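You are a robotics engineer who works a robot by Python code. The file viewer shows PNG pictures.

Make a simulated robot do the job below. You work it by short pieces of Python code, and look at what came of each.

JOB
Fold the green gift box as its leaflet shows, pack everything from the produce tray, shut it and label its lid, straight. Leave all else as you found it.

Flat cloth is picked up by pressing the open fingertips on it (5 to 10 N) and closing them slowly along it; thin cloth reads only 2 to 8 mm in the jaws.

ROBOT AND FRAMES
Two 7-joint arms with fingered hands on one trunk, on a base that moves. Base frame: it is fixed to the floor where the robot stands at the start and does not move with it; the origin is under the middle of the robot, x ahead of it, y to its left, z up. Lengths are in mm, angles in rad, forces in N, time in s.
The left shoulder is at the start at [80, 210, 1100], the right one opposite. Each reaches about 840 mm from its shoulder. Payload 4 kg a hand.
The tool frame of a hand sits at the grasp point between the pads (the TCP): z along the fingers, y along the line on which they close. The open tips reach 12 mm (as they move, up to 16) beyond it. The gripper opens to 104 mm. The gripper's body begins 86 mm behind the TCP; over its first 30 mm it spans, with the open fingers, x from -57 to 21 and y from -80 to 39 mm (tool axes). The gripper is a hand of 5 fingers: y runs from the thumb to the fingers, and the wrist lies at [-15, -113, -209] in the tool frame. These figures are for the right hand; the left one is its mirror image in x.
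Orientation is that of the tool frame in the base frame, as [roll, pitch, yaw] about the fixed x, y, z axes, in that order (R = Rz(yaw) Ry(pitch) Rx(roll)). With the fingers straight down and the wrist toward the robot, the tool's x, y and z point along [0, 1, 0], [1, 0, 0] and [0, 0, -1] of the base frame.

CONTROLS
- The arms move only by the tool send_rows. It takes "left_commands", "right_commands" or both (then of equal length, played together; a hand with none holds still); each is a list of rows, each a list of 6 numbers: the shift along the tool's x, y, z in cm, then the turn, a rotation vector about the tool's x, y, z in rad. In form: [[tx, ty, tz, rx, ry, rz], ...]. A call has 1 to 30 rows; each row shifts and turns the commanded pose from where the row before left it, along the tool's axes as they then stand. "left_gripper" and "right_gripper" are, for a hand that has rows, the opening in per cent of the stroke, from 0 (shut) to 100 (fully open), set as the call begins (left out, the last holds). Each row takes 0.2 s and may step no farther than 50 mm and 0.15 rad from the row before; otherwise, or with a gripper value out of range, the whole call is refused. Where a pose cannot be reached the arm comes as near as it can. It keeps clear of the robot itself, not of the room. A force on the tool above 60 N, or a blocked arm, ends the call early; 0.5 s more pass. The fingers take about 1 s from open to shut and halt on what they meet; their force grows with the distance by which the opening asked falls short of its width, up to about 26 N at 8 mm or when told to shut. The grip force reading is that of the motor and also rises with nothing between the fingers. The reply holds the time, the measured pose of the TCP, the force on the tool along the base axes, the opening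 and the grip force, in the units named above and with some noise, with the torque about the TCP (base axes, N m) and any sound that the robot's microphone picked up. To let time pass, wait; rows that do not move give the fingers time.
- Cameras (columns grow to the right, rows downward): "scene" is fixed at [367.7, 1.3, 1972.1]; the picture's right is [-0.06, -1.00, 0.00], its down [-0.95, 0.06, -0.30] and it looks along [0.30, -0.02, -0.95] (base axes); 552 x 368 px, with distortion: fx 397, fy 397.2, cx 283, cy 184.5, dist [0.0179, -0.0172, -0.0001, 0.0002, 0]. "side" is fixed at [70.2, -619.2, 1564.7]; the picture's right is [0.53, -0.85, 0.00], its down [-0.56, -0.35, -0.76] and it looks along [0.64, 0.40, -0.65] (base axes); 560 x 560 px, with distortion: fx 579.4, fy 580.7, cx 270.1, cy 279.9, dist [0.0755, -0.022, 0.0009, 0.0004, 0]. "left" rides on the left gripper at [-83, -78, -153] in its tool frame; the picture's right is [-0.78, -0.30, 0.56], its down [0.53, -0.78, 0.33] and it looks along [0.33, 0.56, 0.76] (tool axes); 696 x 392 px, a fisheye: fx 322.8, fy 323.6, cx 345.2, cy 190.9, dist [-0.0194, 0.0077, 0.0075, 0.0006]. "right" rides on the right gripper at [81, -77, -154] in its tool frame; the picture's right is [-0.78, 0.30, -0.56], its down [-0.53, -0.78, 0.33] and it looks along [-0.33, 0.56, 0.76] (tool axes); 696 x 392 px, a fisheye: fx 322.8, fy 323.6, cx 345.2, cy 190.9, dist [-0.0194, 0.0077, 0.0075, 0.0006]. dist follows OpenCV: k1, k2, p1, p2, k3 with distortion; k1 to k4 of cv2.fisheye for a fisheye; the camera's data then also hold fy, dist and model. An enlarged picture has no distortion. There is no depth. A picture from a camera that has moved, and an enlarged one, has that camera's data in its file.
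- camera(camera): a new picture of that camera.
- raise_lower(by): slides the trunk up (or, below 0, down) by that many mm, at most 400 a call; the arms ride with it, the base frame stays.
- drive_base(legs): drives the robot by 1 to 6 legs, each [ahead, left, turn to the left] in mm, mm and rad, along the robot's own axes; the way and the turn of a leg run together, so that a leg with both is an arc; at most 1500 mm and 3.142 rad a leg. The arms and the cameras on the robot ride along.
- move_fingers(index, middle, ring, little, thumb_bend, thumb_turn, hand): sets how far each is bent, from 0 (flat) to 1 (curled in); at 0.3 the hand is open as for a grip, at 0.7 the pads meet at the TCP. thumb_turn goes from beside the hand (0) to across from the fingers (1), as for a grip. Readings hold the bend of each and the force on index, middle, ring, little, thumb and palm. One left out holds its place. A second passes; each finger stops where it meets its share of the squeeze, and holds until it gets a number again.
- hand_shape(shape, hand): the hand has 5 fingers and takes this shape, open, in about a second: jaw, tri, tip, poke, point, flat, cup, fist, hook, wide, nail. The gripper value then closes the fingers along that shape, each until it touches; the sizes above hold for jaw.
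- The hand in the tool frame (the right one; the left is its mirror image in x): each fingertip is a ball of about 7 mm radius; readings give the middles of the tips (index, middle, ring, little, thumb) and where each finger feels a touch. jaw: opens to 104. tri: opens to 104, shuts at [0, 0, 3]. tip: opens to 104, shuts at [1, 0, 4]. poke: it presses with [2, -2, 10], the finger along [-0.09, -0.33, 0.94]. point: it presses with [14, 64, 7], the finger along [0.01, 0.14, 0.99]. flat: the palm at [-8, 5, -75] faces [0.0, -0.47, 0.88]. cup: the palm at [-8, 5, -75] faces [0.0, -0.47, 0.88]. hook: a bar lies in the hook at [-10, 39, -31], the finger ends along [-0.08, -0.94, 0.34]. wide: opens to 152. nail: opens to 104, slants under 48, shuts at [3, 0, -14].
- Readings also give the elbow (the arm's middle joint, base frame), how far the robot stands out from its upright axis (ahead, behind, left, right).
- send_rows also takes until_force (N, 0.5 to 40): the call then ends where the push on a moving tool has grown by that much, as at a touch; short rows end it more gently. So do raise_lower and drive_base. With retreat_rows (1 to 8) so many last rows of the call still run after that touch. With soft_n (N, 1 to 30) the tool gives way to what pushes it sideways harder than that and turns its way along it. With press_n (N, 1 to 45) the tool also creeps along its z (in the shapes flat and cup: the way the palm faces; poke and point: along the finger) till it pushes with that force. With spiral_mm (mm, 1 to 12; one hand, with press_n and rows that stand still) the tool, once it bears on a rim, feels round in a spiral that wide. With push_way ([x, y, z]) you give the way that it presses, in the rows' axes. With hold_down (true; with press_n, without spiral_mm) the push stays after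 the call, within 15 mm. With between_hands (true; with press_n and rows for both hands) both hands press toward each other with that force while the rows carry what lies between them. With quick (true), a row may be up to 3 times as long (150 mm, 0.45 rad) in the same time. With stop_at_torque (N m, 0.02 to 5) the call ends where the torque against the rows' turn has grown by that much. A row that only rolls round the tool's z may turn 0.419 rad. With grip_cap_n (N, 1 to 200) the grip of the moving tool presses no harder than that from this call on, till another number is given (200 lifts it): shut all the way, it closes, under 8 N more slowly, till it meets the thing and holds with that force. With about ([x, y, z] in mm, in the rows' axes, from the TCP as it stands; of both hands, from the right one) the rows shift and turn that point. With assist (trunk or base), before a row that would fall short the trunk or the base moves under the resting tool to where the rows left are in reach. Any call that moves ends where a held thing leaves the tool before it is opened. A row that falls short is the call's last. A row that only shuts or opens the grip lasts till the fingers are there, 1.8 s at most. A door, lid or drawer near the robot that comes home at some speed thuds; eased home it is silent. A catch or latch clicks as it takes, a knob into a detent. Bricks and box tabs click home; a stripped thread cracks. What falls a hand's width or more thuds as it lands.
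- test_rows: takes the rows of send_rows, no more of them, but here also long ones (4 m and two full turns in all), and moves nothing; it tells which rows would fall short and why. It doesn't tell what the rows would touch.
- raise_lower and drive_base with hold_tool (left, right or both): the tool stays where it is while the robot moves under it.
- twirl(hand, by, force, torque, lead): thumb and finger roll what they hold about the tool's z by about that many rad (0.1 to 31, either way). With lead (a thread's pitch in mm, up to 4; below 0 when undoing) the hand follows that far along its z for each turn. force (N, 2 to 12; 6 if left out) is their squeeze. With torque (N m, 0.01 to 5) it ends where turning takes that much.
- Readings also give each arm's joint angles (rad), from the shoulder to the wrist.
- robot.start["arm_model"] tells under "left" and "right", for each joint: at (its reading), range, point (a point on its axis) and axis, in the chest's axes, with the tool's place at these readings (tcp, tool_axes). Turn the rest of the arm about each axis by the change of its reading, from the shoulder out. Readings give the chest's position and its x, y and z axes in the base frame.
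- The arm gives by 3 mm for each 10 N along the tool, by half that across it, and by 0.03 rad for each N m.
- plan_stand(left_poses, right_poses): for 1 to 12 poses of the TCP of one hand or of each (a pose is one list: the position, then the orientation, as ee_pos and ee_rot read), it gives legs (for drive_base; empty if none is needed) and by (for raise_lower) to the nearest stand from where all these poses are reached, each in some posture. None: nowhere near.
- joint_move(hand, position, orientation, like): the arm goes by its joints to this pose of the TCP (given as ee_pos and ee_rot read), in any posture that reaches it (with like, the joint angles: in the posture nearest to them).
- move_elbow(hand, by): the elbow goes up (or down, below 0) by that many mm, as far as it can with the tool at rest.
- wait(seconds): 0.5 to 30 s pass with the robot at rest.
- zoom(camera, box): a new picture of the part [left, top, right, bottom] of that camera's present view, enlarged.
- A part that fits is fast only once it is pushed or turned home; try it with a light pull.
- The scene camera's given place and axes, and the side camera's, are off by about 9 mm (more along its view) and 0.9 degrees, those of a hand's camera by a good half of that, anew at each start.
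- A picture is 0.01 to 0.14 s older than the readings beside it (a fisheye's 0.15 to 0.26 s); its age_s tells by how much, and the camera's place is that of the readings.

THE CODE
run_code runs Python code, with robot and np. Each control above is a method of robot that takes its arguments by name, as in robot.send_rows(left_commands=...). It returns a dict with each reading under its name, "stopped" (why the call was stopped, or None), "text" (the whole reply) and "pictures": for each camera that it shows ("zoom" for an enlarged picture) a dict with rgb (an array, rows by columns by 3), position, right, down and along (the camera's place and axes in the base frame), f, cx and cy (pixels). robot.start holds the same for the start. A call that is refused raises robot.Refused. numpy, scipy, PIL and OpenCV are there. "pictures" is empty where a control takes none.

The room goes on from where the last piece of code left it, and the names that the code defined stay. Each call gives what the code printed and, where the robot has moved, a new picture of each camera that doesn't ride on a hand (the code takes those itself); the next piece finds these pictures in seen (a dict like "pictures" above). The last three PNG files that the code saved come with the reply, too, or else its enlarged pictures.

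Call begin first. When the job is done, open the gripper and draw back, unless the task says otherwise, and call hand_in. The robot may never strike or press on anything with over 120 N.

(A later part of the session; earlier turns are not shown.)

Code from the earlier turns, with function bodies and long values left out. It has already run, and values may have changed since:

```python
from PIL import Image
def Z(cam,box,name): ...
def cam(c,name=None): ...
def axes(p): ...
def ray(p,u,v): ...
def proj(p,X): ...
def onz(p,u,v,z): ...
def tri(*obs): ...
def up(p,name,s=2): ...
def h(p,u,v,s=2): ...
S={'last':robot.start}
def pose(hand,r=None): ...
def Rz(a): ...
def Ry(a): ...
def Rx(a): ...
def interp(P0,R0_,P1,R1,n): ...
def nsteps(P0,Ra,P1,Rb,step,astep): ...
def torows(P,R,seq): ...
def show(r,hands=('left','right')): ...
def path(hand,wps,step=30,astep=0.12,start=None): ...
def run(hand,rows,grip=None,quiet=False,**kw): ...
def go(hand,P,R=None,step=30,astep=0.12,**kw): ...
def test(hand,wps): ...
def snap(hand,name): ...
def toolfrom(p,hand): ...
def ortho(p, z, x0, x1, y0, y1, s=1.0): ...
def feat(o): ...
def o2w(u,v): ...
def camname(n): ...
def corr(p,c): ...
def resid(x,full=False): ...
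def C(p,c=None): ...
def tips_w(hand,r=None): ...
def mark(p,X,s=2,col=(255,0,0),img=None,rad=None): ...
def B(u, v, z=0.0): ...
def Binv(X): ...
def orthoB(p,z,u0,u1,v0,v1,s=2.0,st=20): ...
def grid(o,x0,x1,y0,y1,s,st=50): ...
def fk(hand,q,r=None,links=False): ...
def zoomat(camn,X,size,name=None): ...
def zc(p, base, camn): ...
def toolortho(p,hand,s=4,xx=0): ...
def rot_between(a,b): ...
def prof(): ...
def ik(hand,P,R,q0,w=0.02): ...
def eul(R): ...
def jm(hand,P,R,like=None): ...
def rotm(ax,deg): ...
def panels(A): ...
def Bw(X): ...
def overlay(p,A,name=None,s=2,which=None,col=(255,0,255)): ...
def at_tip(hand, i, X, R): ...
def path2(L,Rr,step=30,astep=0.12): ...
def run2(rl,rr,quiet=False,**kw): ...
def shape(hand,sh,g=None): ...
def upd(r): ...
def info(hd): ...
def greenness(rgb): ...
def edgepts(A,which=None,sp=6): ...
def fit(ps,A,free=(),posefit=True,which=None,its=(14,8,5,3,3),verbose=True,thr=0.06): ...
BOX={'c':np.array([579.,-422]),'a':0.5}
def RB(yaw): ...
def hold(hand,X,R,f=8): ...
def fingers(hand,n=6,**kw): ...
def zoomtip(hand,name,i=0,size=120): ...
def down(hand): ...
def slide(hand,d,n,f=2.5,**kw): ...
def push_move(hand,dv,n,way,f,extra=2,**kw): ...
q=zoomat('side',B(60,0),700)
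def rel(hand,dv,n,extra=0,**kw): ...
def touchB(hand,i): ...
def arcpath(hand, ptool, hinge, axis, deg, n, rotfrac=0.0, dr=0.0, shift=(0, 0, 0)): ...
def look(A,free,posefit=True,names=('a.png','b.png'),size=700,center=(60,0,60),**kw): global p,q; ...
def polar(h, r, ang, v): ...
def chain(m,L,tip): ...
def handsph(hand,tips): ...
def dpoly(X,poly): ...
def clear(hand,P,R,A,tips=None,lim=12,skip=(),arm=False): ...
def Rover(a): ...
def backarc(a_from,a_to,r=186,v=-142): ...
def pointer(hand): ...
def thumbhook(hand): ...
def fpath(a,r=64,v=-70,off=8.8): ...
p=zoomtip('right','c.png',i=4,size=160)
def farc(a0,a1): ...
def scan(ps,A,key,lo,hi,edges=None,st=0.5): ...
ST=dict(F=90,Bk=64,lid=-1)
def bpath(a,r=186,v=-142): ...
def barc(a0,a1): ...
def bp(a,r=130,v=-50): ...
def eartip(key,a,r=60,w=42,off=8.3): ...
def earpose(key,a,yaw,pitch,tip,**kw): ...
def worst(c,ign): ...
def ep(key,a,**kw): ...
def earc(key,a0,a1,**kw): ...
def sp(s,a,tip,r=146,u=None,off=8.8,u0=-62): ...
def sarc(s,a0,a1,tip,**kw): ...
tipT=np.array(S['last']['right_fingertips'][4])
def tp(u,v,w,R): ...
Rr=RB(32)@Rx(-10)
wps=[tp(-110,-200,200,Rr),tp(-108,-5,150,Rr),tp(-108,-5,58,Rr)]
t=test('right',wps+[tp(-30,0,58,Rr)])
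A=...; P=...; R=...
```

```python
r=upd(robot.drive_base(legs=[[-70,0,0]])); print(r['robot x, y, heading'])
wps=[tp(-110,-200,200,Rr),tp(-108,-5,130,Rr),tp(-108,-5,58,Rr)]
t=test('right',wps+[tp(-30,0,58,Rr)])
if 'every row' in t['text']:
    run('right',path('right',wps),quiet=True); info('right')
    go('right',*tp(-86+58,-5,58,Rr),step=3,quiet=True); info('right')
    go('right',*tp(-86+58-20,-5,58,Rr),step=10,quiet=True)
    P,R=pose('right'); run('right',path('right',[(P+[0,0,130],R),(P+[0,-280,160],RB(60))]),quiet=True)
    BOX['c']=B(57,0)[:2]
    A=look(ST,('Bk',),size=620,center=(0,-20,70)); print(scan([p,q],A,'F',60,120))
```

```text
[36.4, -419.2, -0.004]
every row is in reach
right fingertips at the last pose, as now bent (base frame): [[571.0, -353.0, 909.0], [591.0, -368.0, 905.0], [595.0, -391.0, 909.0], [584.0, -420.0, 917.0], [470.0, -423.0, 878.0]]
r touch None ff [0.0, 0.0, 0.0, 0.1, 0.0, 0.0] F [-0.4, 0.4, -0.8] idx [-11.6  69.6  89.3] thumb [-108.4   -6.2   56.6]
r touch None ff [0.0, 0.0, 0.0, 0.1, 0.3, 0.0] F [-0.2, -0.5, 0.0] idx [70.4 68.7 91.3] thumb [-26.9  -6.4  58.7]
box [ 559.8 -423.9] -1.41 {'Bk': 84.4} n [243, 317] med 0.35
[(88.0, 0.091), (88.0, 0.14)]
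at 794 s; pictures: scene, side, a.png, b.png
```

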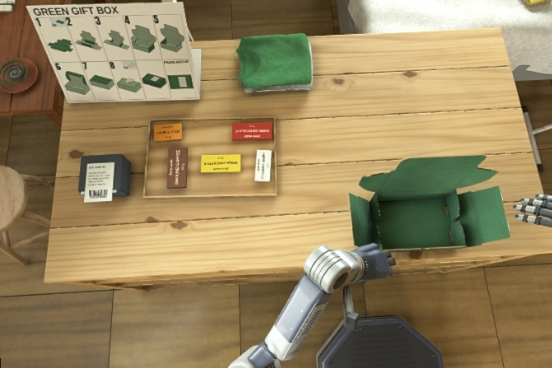

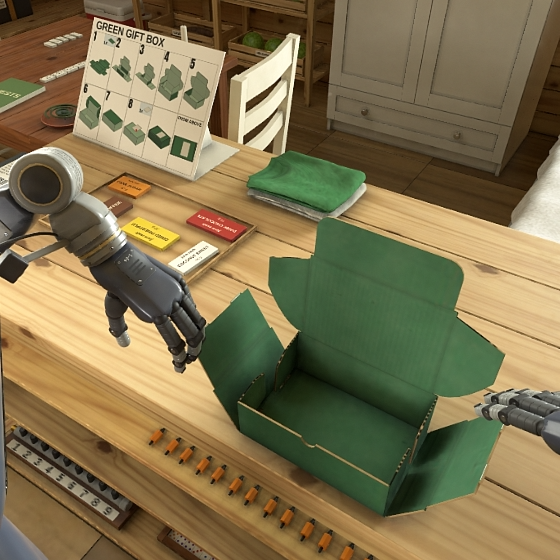

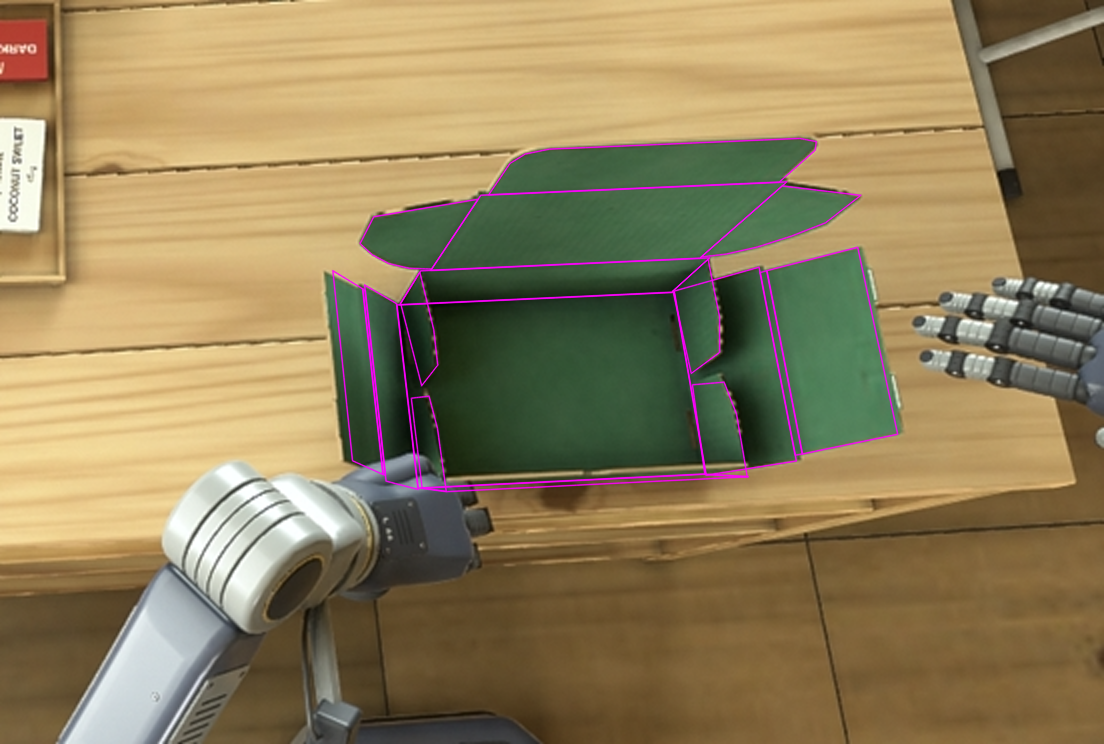

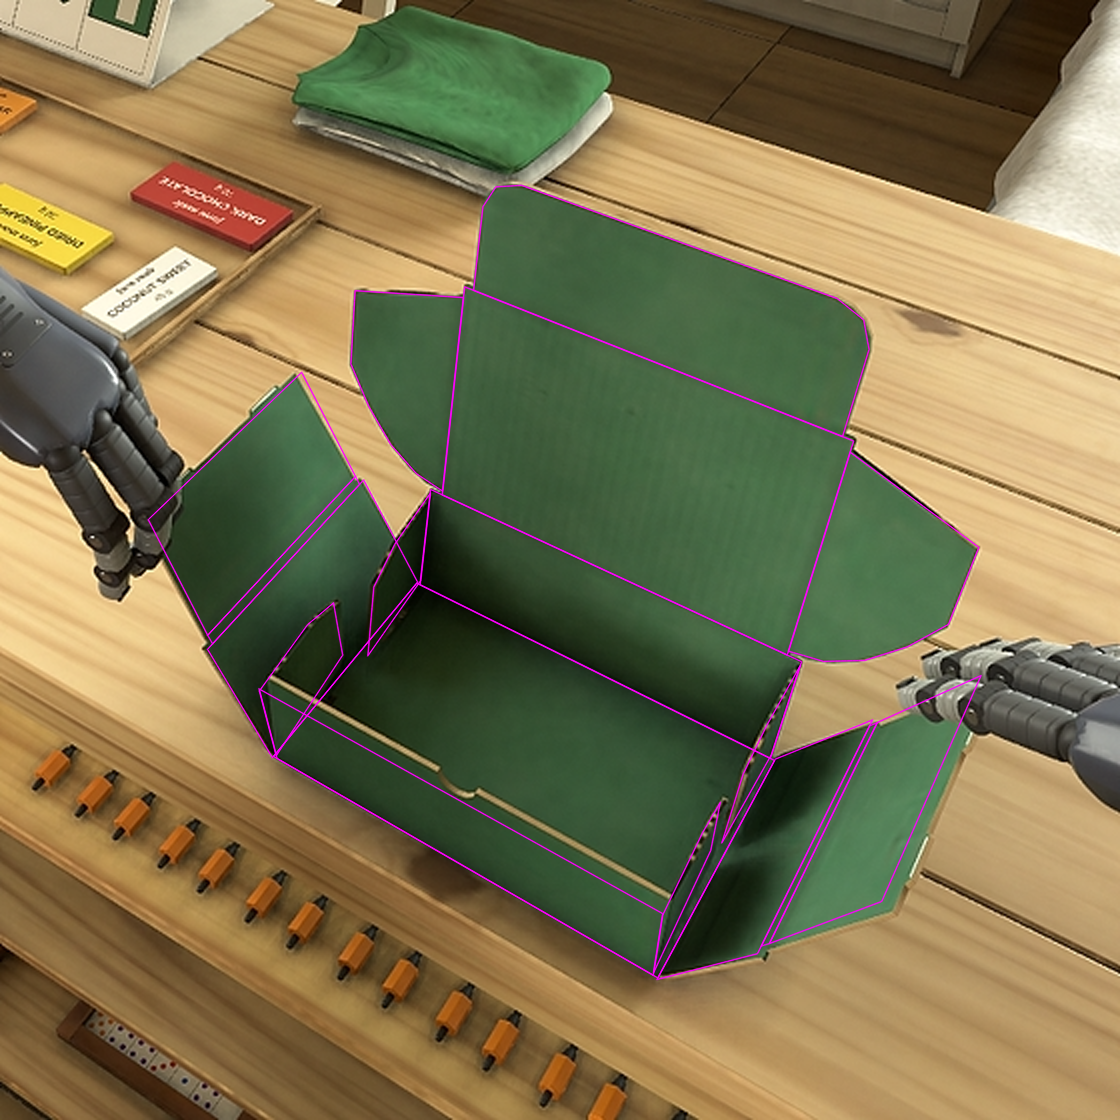

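```python
ST.update(F=88,Bk=84.4,sL=57,sR=57)
for k in ('eBL','eFL','eBR','eFR'):
    s_=scan([p,q],ST,k,70,115); print(k,s_); ST[k]=float(np.mean([x[0] for x in s_]))
def jawtips(hand,g):
    y=g*1.04/2+7.3; T=np.array([[6,y,3.8],[-11,y,4],[-27.5,y+1,0],[-43,y,-14],[0,-y,2.5]])
    if hand=='left': T[:,0]*=-1
    return T
def split(phi):
    p1=min(phi/2,17)+np.clip(phi-34,0,73); return p1,phi-p1
def rollpose(s,al,phi,u=-8,gap=0):
    rho=np.interp(phi,[100,180],[58,48]); p1,p2=split(phi); D=lambda b: np.array([-np.cos(np.radians(b)),np.sin(np.radians(b))])
    b=al+phi; f=np.array([0,1.5])+79*D(al)+6*D(al+p1)+rho*D(b)+(8.5+gap)*np.array([-np.sin(np.radians(b)),-np.cos(np.radians(b))])
    if al<90 or phi<=50:
        pit=np.interp(al+phi,[60,110],[38,49]); sep=79; t=f-sep*np.array([np.cos(np.radians(pit)),np.sin(np.radians(pit))])
    else:
        t=np.array([-9,np.interp(phi,[50,60,75,90,105,120,135,150,165,180],[68,67,66,60,54,50,45,42,38,34])])
        sep=np.linalg.norm(f-t); pit=np.degrees(np.arctan2(f[1]-t[1],f[0]-t[0]))
    R=RB(-s*90)@Rx(-pit); m=(f+t)/2
    return B(u,s*(118-m[0]),m[1])-R@np.array([0,0,3.3]),R,(sep-14.6)/1.04
def stateroll(s,al,phi):
    n='L' if s>0 else 'R'; p1,p2=split(phi); return {**ST,'s'+n:al,'r'+n:p1,'i'+n:p2}
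ROLL=[(57,3),(65,12),(78,20),(90,22),(90,35),(90,50),(90,60),(90,75),(90,90),(90,105),(90,120),(90,135),(90,150),(90,165),(90,180)]
r=upd(robot.raise_lower(by=60)); r=upd(robot.drive_base(legs=[[50,0,0]])); print(r['chest position'])
for al,ph in ROLL:
    P,R,g=rollpose(1,al,ph); print(al,ph,round(g),Binv(P),clear('left',P,R,stateroll(1,al,ph),tips=jawtips('left',g),lim=6,arm=True))
```

```text
eBL [(96.0, 0.136), (95.5, 0.112)]
eFL [(87.5, 0.11), (86.0, 0.134)]
eBR [(88.5, 0.115), (90.0, 0.123)]
eFR [(89.5, 0.089), (92.0, 0.127)]
[88.7, -418.0, 1236.1]
57 3 62 [ -8.  233.7  97.1] {'index2-iL': -6, 'index3-iL': -6, 'middle2-iL': -6, 'middle3-iL': -6, 'ring2-iL': -7, 'ring3-iL': -7, 'little3-iL': 3}
65 12 62 [ -8.  206.3 109.5] {'index2-iL': 0, 'index3-iL': 0, 'middle2-iL': -6, 'middle3-iL': -6, 'ring2-iL': 0, 'ring3-iL': 0}
78 20 62 [ -8.  164.6 117.1] {'index3-iL': 0, 'middle2-iL': 3, 'middle3-iL': 0, 'ring3-iL': 2}
90 22 62 [ -8.  131.4 115.7] {'index3-iL': 0, 'middle3-iL': 0, 'ring3-iL': 3}
90 35 62 [ -8.  118.2 110.9] {'index3-iL': 0, 'middle3-iL': 0, 'ring3-iL': 3}
90 50 62 [ -8.  104.2 101.7] {'thumb3-eFL': 2, 'thumb3-sL': 1, 'thumb3-rL': 6, 'index3-iL': 0, 'middle3-iL': 0, 'ring3-iL': 4}
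90 60 63 [-8.  99.7 96.6] {'thumb3-eFL': 0, 'thumb3-sL': 1, 'index3-iL': 0, 'middle3-iL': 0, 'ring3-iL': 4}
90 75 62 [-8.  94.7 89.3] {'thumb3-eFL': -1, 'thumb3-sL': 1, 'index3-iL': 0, 'middle3-iL': 0, 'ring3-iL': 4}
90 90 62 [-8.  91.9 78.4] {'thumb3-eFL': -1, 'thumb3-sL': 1, 'index3-iL': 0, 'middle3-iL': 0, 'ring3-iL': 4}
90 105 58 [-8.  91.6 67.2] {'thumb3-eFL': -1, 'thumb3-sL': 0, 'index3-iL': 0, 'middle3-iL': 0, 'ring3-iL': 4}
90 120 51 [-8.  93.8 58.3] {'thumb3-eFL': -1, 'thumb3-sL': 0, 'index3-iL': 0, 'middle3-iL': 0, 'ring3-iL': 3}
90 135 43 [-8.  97.7 50.1] {'thumb3-eFL': -1, 'thumb3-sL': 0, 'index3-iL': 0, 'middle3-iL': 0, 'ring3-iL': 3}
90 150 32 [ -8.  102.7  44.3] {'thumb3-eFL': -1, 'thumb3-sL': 0, 'index3-iL': 0, 'middle3-iL': 0, 'ring3-iL': 3}
90 165 21 [ -8.  108.6  39.5] {'thumb3-eFL': -1, 'thumb3-sL': 0, 'index3-iL': 0, 'middle3-iL': 0, 'ring3-iL': 2}
90 180 9 [ -8.  115.   36.5] {'thumb3-eFL': -1, 'middle3-eBL': -2, 'ring3-eBL': -1, 'little3-eBL': 0, 'thumb3-sL': 0, 'index3-iL': 0, 'middle3-iL': 0, 'ring3-iL': 1, 'little3-iL': 1}
at 797 s; pictures: scene, side
```

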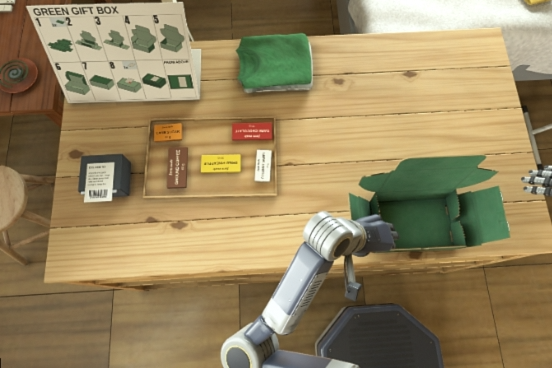

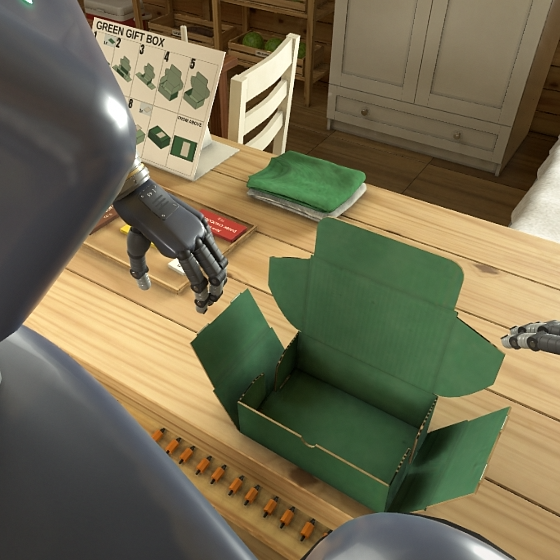

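```python
go('left',B(-20,300,200),RB(-85)@Rx(-20),quiet=True)
shape('right','jaw',45); print(S['last']['right_fingertips'])
Rr=RB(88)@Rx(-25)
for v in (60,65,70,75,80): print(v,clear('right',B(3,v,50),Rr,{**ST,'eBL':89},lim=8))
```

```text
[[6.3, 30.9, 4.4], [-11.0, 30.8, 3.7], [-27.4, 30.9, 0.5], [-43.3, 34.3, -12.2], [-0.7, -31.8, 2.9]]
60 {}
65 {'middle2-eBL': 7, 'middle3-eBL': 7}
70 {'middle2-eBL': 3, 'middle3-eBL': 3, 'ring2-eBL': 7, 'ring3-eBL': 7}
75 {'index3-eFL': 6, 'middle2-eBL': -1, 'middle3-eBL': -1, 'ring2-eBL': 2, 'ring3-eBL': 2}
80 {'index2-eFL': 6, 'index3-eFL': 2, 'index3-eBL': 5, 'middle2-eBL': -2, 'middle3-eBL': -5, 'ring2-eBL': -3, 'ring3-eBL': -3, 'little3-eBL': 3}
at 801 s; pictures: scene, side
```

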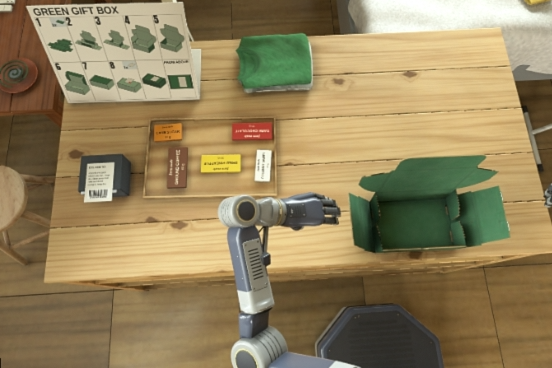

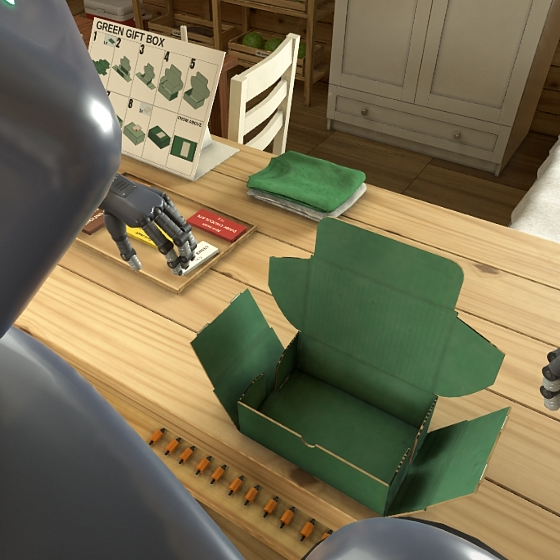

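```python
Rh_=RB(82)@Rx(-0.3)
print(clear('right',B(3,45,50),Rr,ST,lim=12,arm=True),clear('right',B(-5,-45,13),Rh_,ST,lim=15,arm=True,skip=('base',)))
run('right',path('right',[(B(-10,-250,220),Rr),(B(-5,30,190),Rr),(B(3,45,100),Rr),(B(3,50,50),Rr)]),quiet=True)
go('right',B(3,74,50),Rr,step=3,quiet=True); info('right'); print(Binv(pose('right')[0]))
go('right',B(3,45,50),Rr,step=8,quiet=True)
go('right',B(-5,-42,50),Rh_,quiet=True)
hold('right',B(-5,-42,2),Rh_,f=14)
A=look(ST,('Bk',),size=560,center=(0,40,70)); ST['Bk']=A['Bk']
for k in ('F','eBL','eFL'): print(k,scan([p,q],ST,k,70,115))
```

```text
{'forearm-iR': 2} {'thumb1-eFR': 13, 'index3-table': 2, 'middle2-table': 14, 'middle3-table': 2, 'ring3-table': 6, 'thumb3-table': 2}
r touch None ff [0.1, 0.1, 0.0, 0.0, 0.1, 0.0] F [-0.3, -1.1, -0.2] idx [ -2.9 103.9  56.6] thumb [ 2.  46.2 31.6]
[ 2.3 73.9 47.6]
r touch [[10.0, 33.0, 12.4], [-7.2, 28.5, 11.3], None, None, [4.5, -36.6, 11.8]] ff [1.7, 0.4, 0.0, 0.0, 13.0, 0.1] F [-0.4, -0.2, 14.2] idx [ -6.9 -10.5  10.5] thumb [-10.8 -74.1  11.4]
box [ 560.2 -424.1] -1.43 {'Bk': 84.5} n [332, 286] med 0.37
F [(87.5, 0.115), (88.0, 0.139)]
eBL [(87.5, 0.14), (86.5, 0.109)]
eFL [(87.0, 0.115), (86.0, 0.138)]
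at 817 s; pictures: scene, side, a.png, b.png
```

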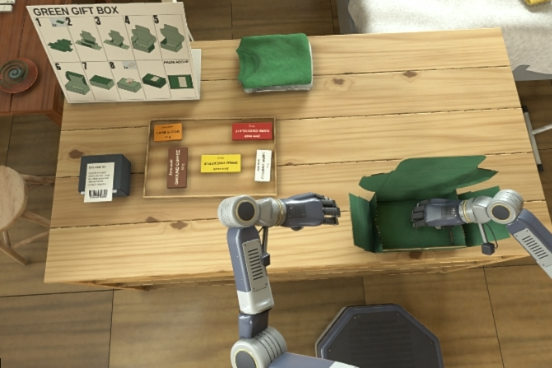

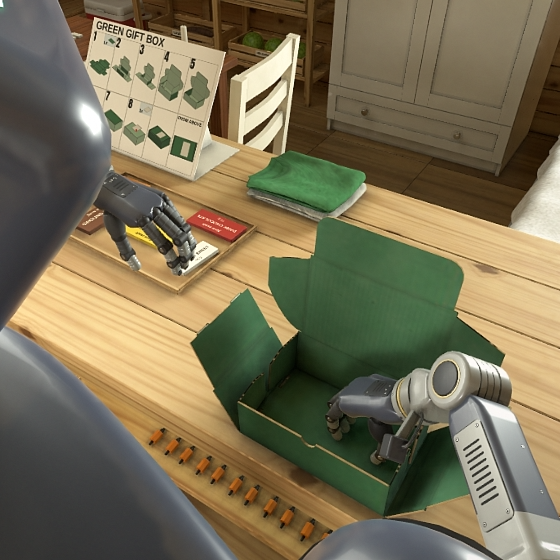

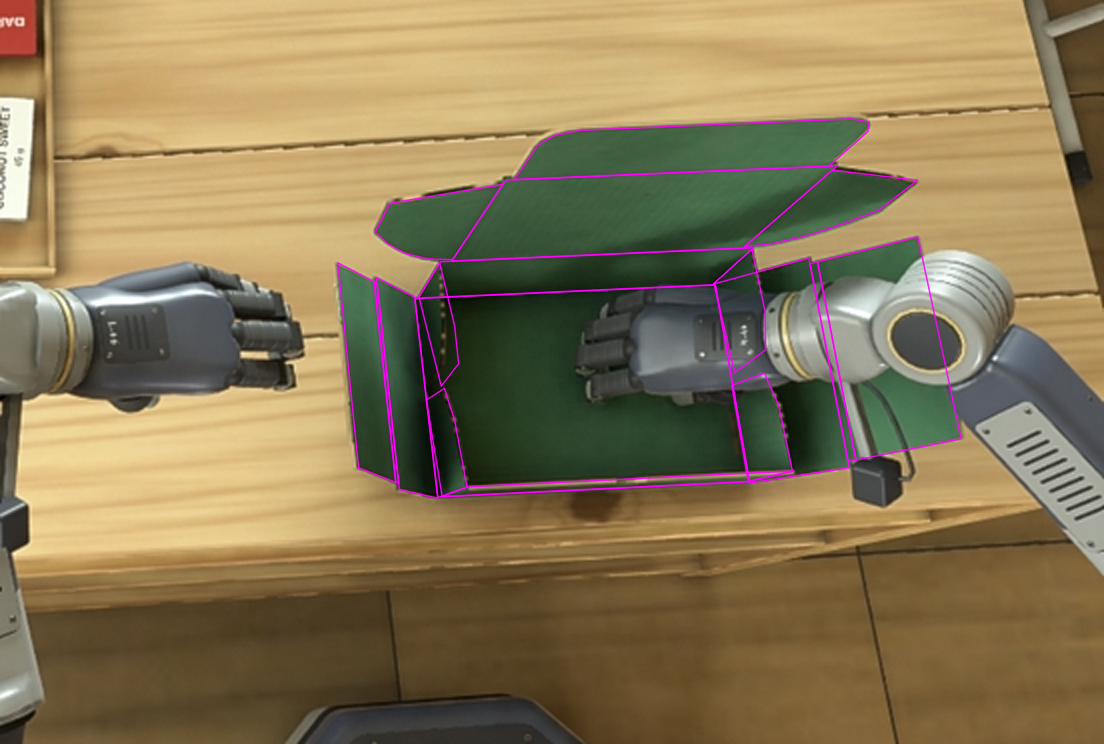

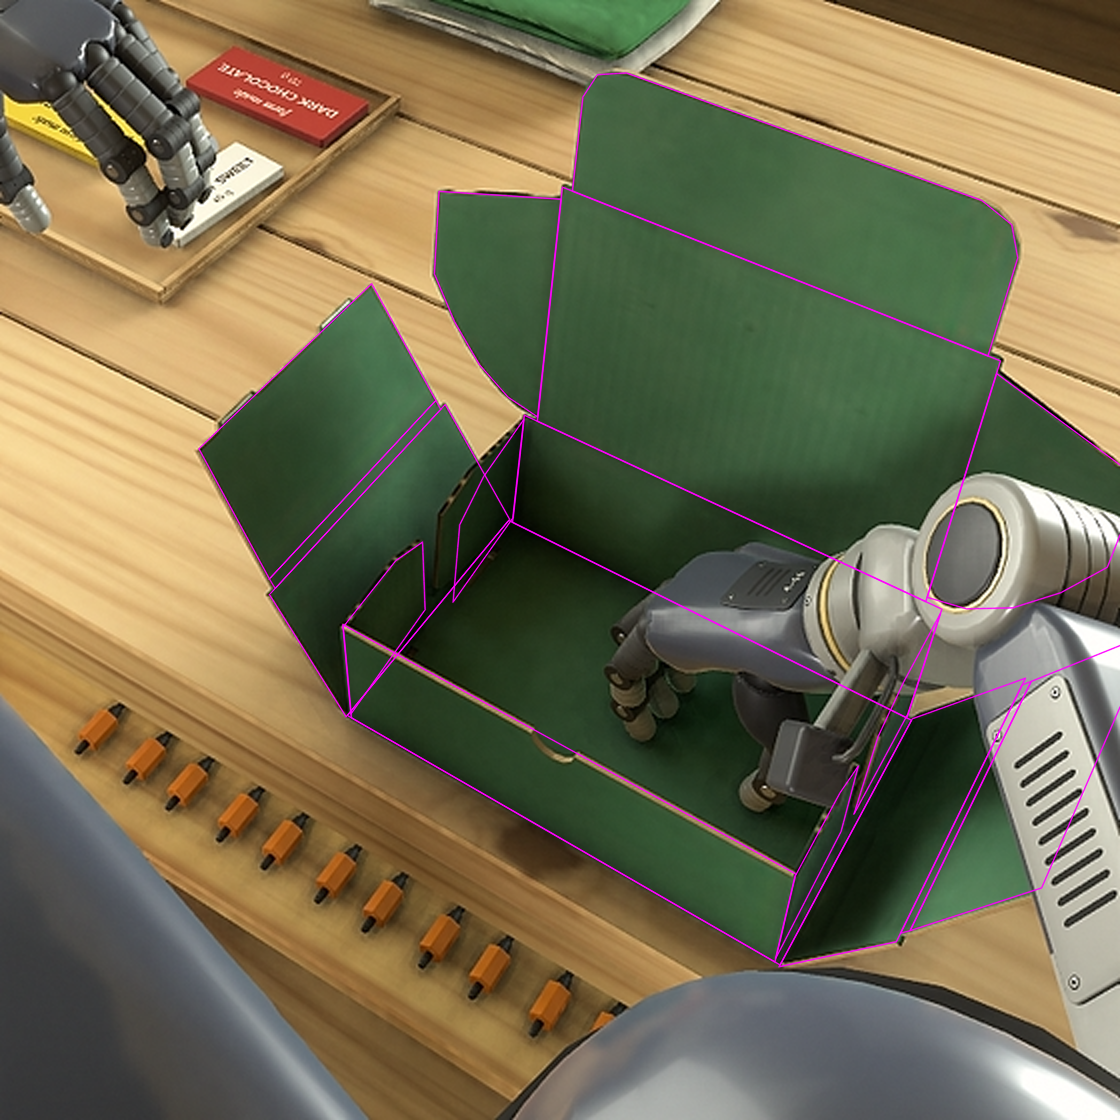

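```python
ST.update(eBL=87,eFL=87)
run('right',[[0,0,0,0.015,0,0]]+[[0]*6]*4,press_n=15,hold_down=True,push_way=down('right'),quiet=True); info('right')
def rollgo(s,seq,step=5,**kw):
    hd='left' if s>0 else 'right'
    for al,ph in seq:
        P,R,g=rollpose(s,al,ph); r=go(hd,P,R,step=step,astep=0.05,grip=float(max(0,g)),quiet=True,**kw); print(al,ph,end=' '); info(hd)
        if r['stopped']: print(r['stopped']); break
P,R,g=rollpose(1,57,3,gap=22)
t=test('left',[(P+[0,25,60],R),(P,R)]+[rollpose(1,*x)[:2] for x in ROLL[::2]])
if 'every row' in t['text']:
    run('left',path('left',[(P+[0,25,60],R),(P,R)]),grip=float(g),quiet=True)
    rollgo(1,ROLL[:9])
    A=look(stateroll(1,90,90),(),posefit=False,size=420,center=(0,70,70))
    up(cam('left'),'c.png')
```

```text
r touch [[10.2, 29.5, 11.6], [-8.9, 27.5, 11.7], None, None, [3.0, -32.4, 10.5]] ff [11.3, 3.8, 0.1, 0.1, 0.4, 0.0] F [-3.0, -1.8, 15.2] idx [ -7.9 -11.9   9.5] thumb [ -9.3 -70.3  10.9]
every row is in reach
left fingertips at the last pose, as now bent (base frame): [[548.0, -352.0, 851.0], [565.0, -353.0, 851.0], [581.0, -354.0, 855.0], [596.0, -356.0, 868.0], [556.0, -266.0, 857.0]]
57 3 l touch None ff [0.0, 0.1, 0.1, 0.0, 0.0, 0.0] F [0.3, -0.5, 0.3] idx [-16.3 198.9 114.6] thumb [ -9.9 261.8  66.5]
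65 12 l touch None ff [0.0, 0.3, 0.1, 0.0, 0.0, 0.0] F [-0.7, -0.4, 0.3] idx [-17.2 173.6 133.9] thumb [-10.2 233.   81.5]
78 20 l touch [[-10.4, 41.0, 11.9], None, None, None, None] ff [0.3, 0.1, 0.0, 0.0, 0.1, 0.1] F [0.1, 1.4, 0.2] idx [-11.6 134.7 141.9] thumb [ -5.7 189.7  84.9]
90 22 l touch [[-9.4, 41.8, 12.6], None, None, None, None] ff [1.1, 0.0, 0.0, 0.0, 0.1, 0.0] F [-0.5, 1.1, -0.2] idx [-15.8 103.  142.8] thumb [ -9.3 155.6  83.6]
90 35 l touch [[-10.1, 42.9, 11.2], [6.4, 39.3, 11.2], None, None, None] ff [1.2, 0.4, 0.0, 0.0, 0.1, 0.1] F [0.0, 1.1, 0.2] idx [-13.8  89.3 138.9] thumb [ -8.1 141.7  78.6]
90 50 l touch [None, [10.6, 38.3, 12.0], None, None, None] ff [0.0, 1.8, 0.1, 0.0, 0.0, 0.0] F [0.3, 1.2, 0.4] idx [-11.8  75.6 127.8] thumb [ -6.5 127.2  68.3]
90 60 l touch [None, [8.3, 40.3, 12.1], None, None, None] ff [0.0, 1.6, 0.0, 0.0, 0.1, 0.1] F [-0.1, 1.9, 2.2] idx [-14.8  68.4 120.1] thumb [ -8.1 129.1  66.1]
90 75 l touch [None, [10.6, 38.5, 11.4], None, None, None] ff [0.0, 1.7, 0.0, 0.0, 0.0, 0.0] F [-0.1, 0.9, 1.3] idx [-13.   58.4 107.7] thumb [ -6.9 128.6  67.4]
90 90 l touch [None, [10.6, 40.6, 11.9], None, None, None] ff [0.1, 1.6, 0.1, 0.0, 0.1, 0.0] F [0.3, 0.4, 1.6] idx [-14.   52.7  88.6] thumb [ -7.7 127.6  58.2]
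at 835 s; pictures: scene, side, a.png, b.png, c.png
```

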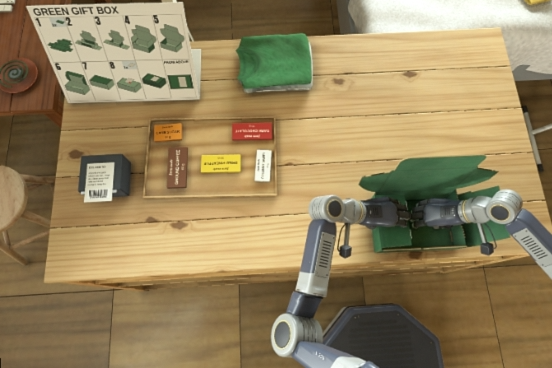

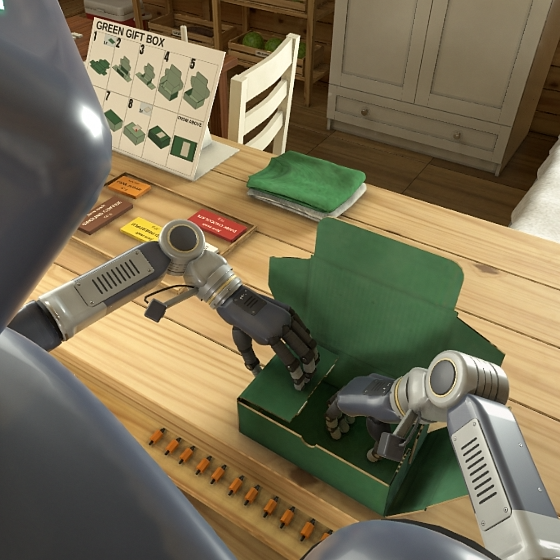

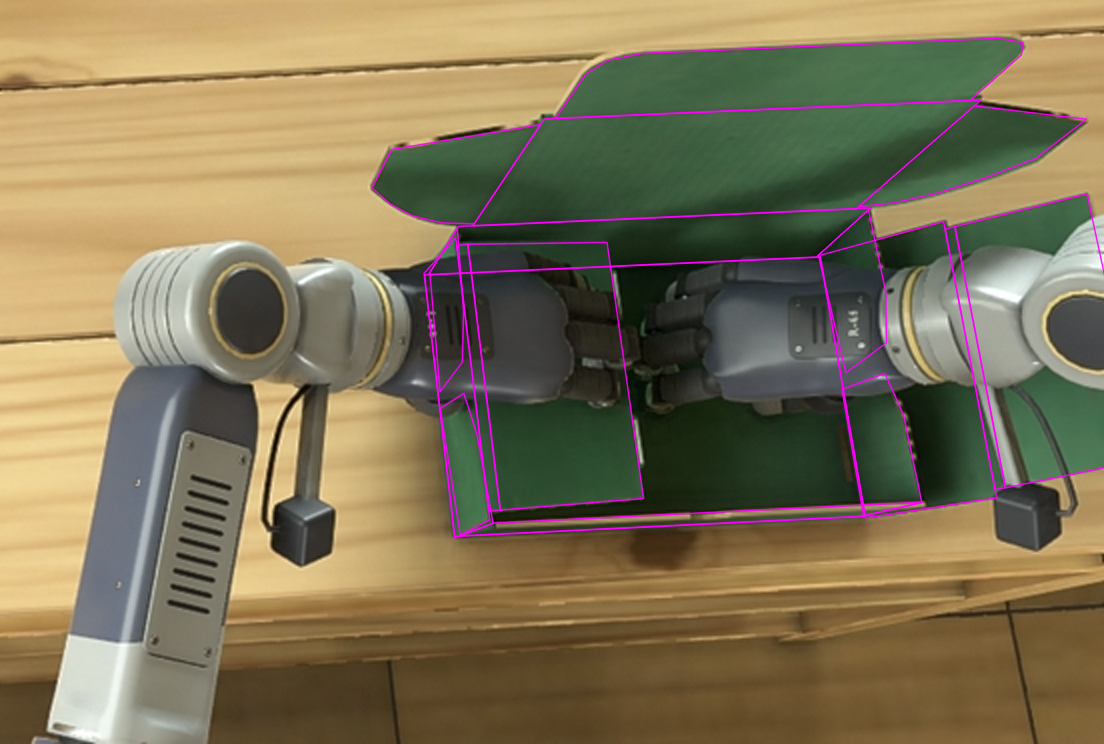

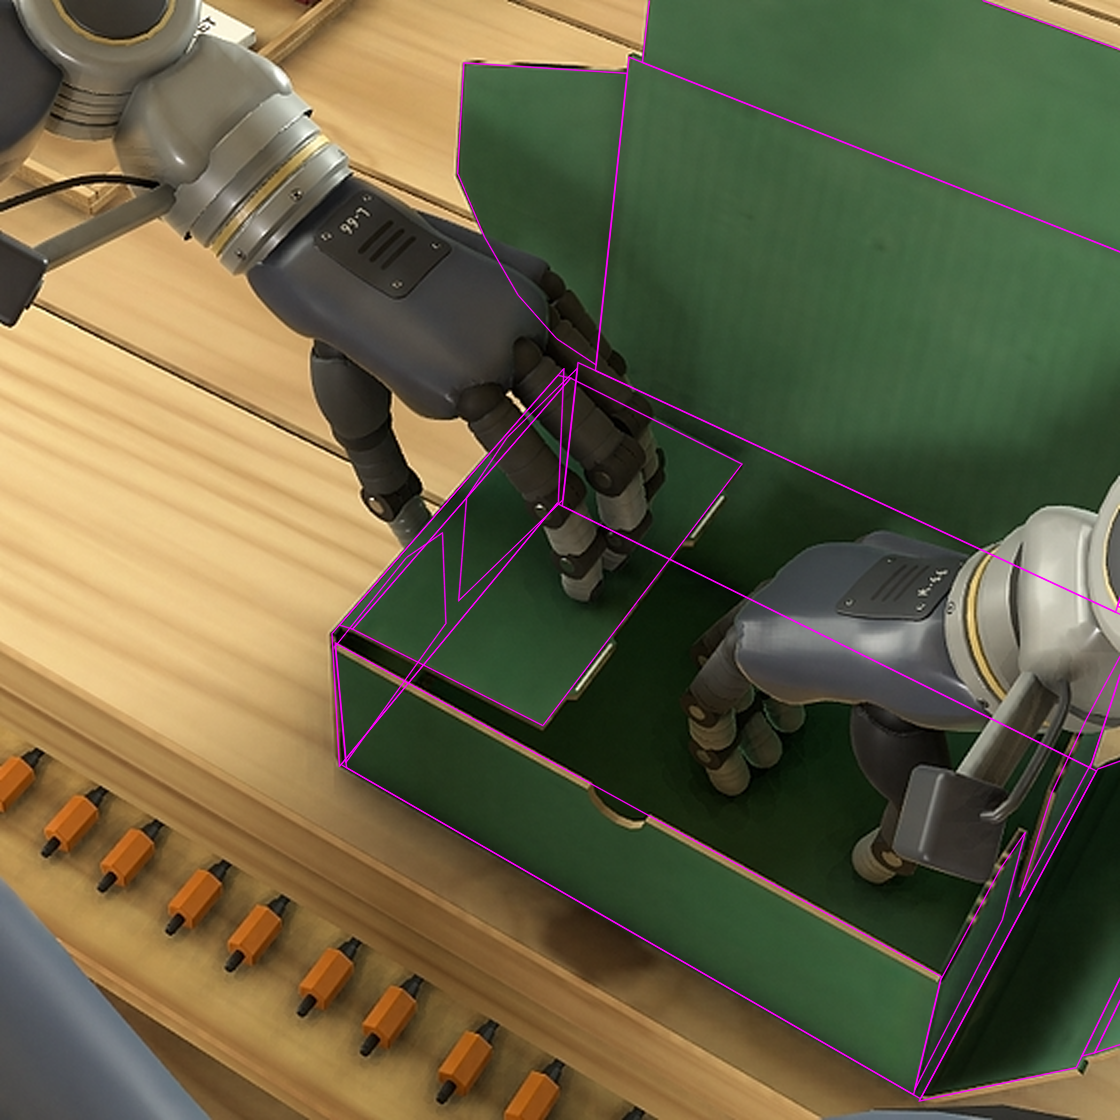

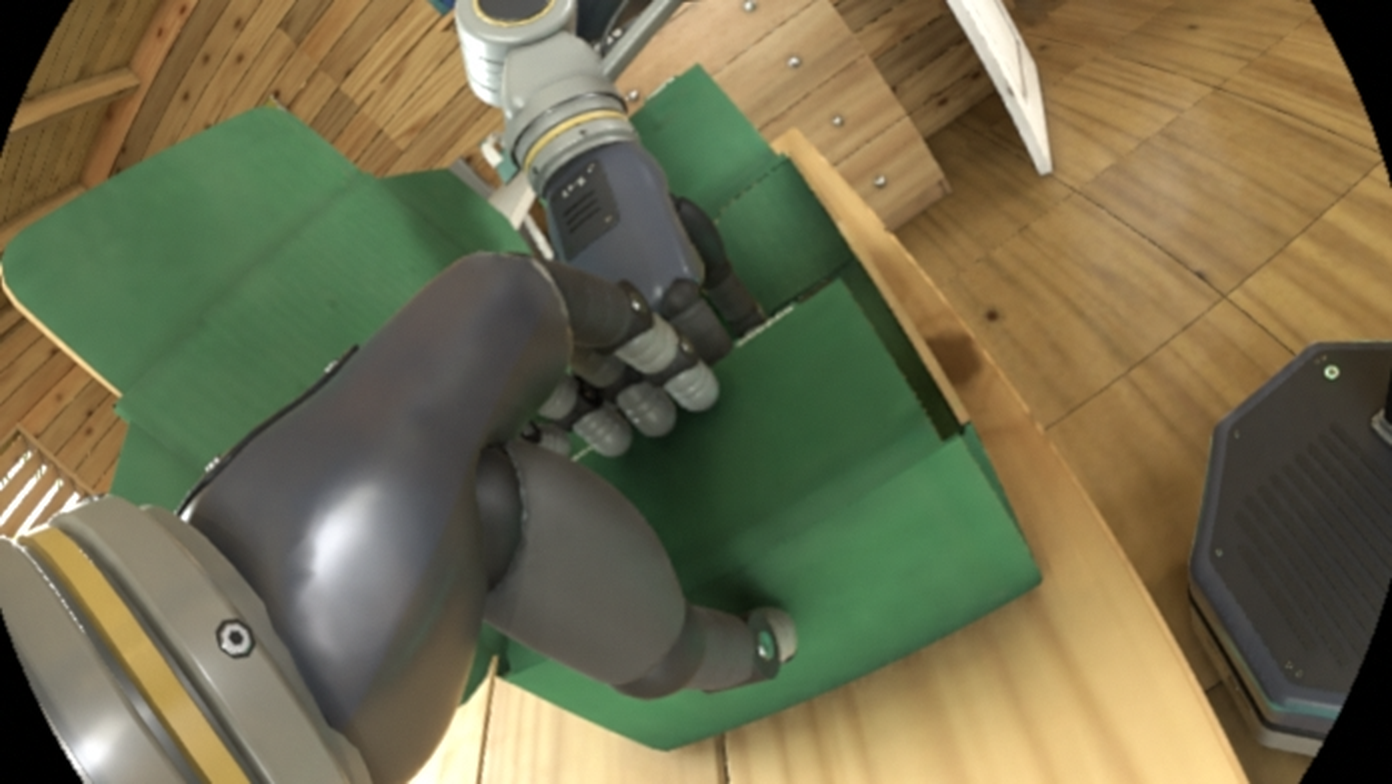

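```python
rollgo(1,[(90,105),(90,120),(90,135),(90,150),(90,163)],step=3)
A=look(stateroll(1,90,163),(),posefit=False,size=360,center=(0,70,50))
up(cam('left'),'c.png')
```

```text
90 105 l touch [[-6.7, 26.5, 8.9], [12.6, 31.6, 12.4], None, None, [-0.9, -26.0, 4.7]] ff [0.6, 1.0, 0.1, 0.1, 1.9, 0.0] F [-1.3, 2.5, 2.8] idx [-12.7  62.6  72.7] thumb [ -8.4 122.7  58.1]
90 120 l touch [[-6.0, 29.7, 8.1], None, [28.3, 27.1, 5.9], None, None] ff [1.7, 0.1, 0.3, 0.0, 0.0, 0.1] F [1.1, -0.6, 3.2] idx [-13.3  58.7  61.2] thumb [ -8.8 125.   51.9]
90 135 l touch [[-5.9, 25.0, 8.4], None, [26.7, 22.2, 3.5], None, [0.5, -18.5, 3.7]] ff [1.9, 0.3, 0.5, 0.0, 1.6, 0.0] F [0.6, -1.0, 2.0] idx [-15.1  69.4  46. ] thumb [ -8.4 123.8  45.6]
90 150 l touch [[-6.2, 17.2, 6.1], None, None, None, [-1.2, -11.3, 1.3]] ff [2.8, 0.2, 0.0, 0.0, 5.0, 0.1] F [-0.5, 1.9, 2.3] idx [-15.3  84.3  41. ] thumb [-10.2 123.6  43.3]
90 163 l touch [[-6.0, 13.5, 4.9], [10.6, 13.8, 4.9], None, None, [-1.1, -9.7, 0.4]] ff [8.6, 3.1, 0.0, 0.0, 14.5, 0.0] F [-0.6, 3.4, 10.0] idx [-14.7  90.2  38.4] thumb [ -9.8 122.   43.6]
at 841 s; pictures: scene, side, a.png, b.png, c.png
```

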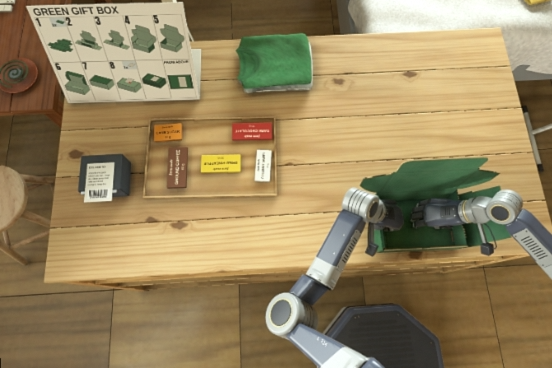

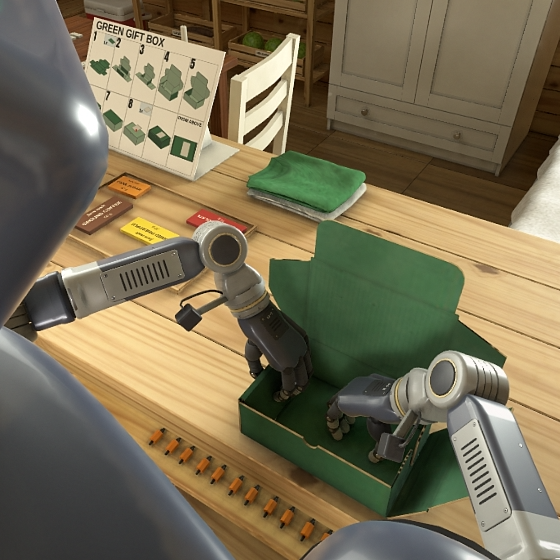

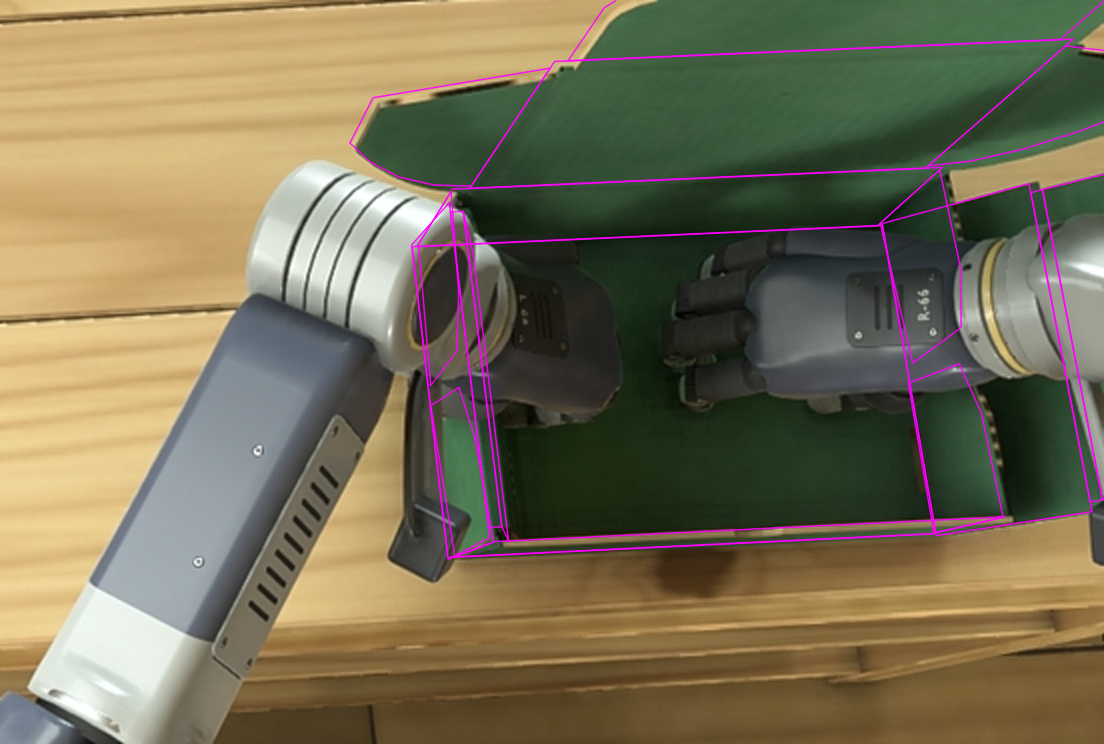

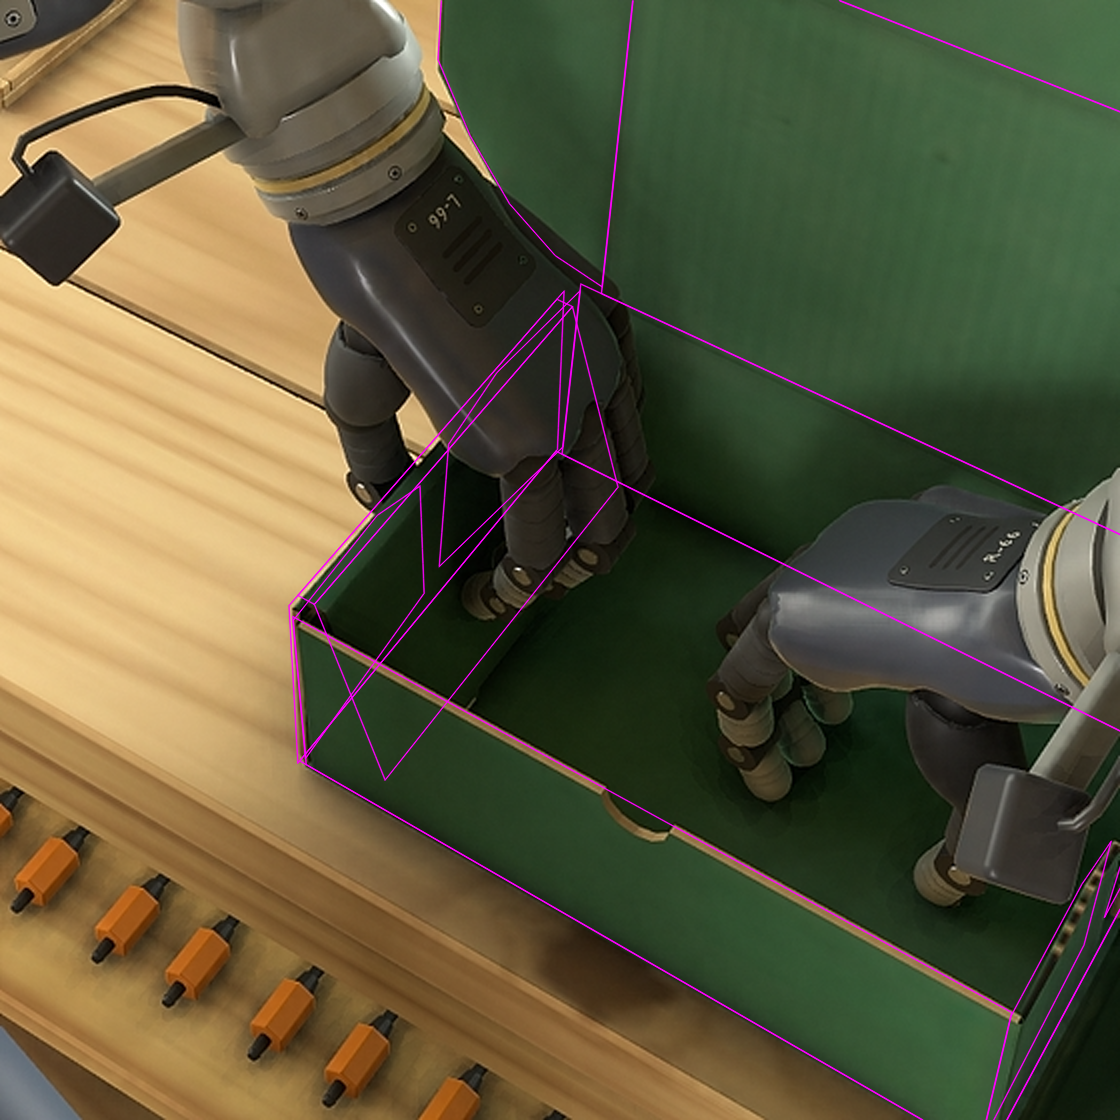

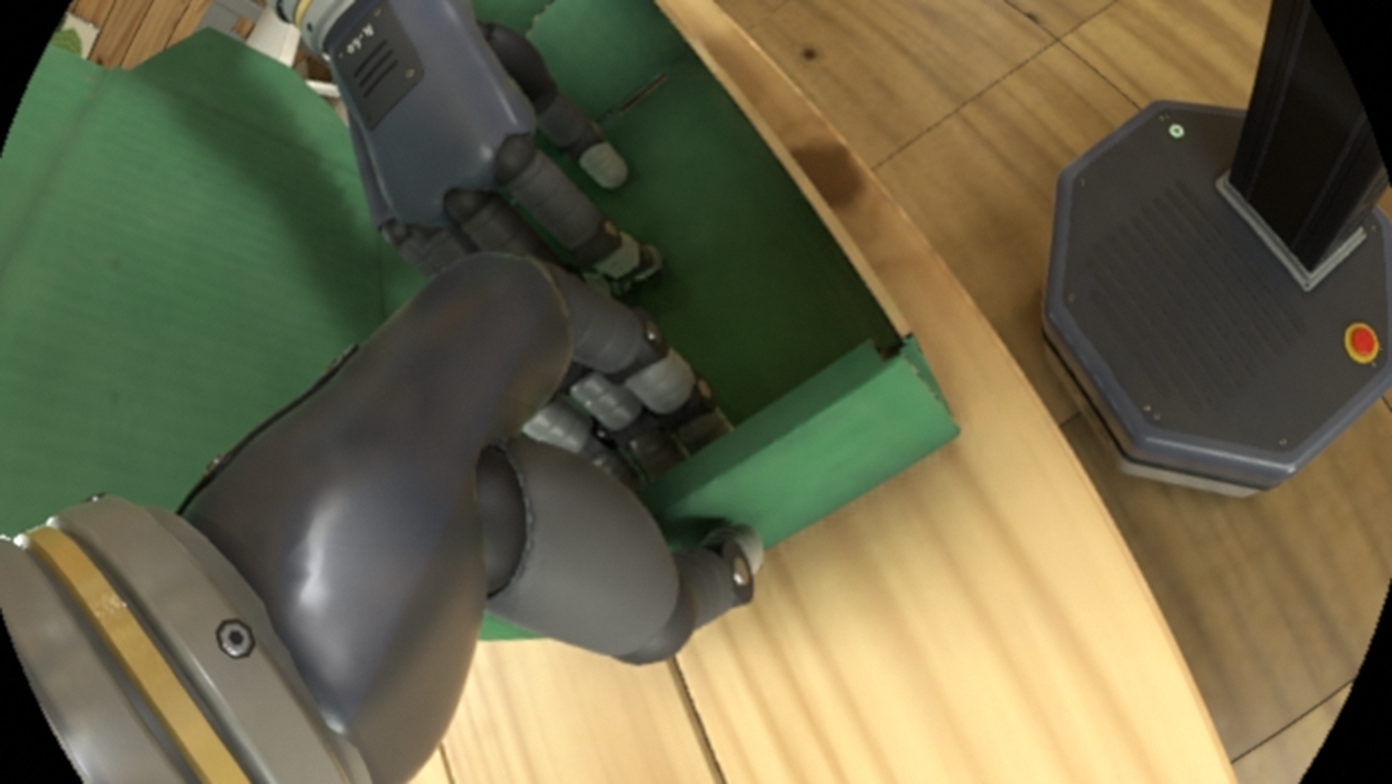

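```python
def bright(p,name,g=0.6):
    Image.fromarray((255*(p['rgb']/255.)**g).astype(np.uint8)).save(name)
print(S['last']['left_gripper_width'],S['last']['left_gripper_force'],S['last']['left_fingertips'])
z=zoomat('right',B(0,100,30),230); bright(z,'a.png')
z=zoomat('side',B(-30,105,45),150); bright(z,'b.png')
z=zoomat('left',B(-70,112,70),80); bright(z,'c.png',0.8)
```

```text
25.4 14.3 [[-6.4, 17.5, 3.4], [10.7, 19.1, 2.6], [26.8, 20.2, 0.3], [41.8, 18.9, -12.2], [-1.6, -14.7, 1.0]]
at 841 s; pictures: a.png, b.png, c.png
```

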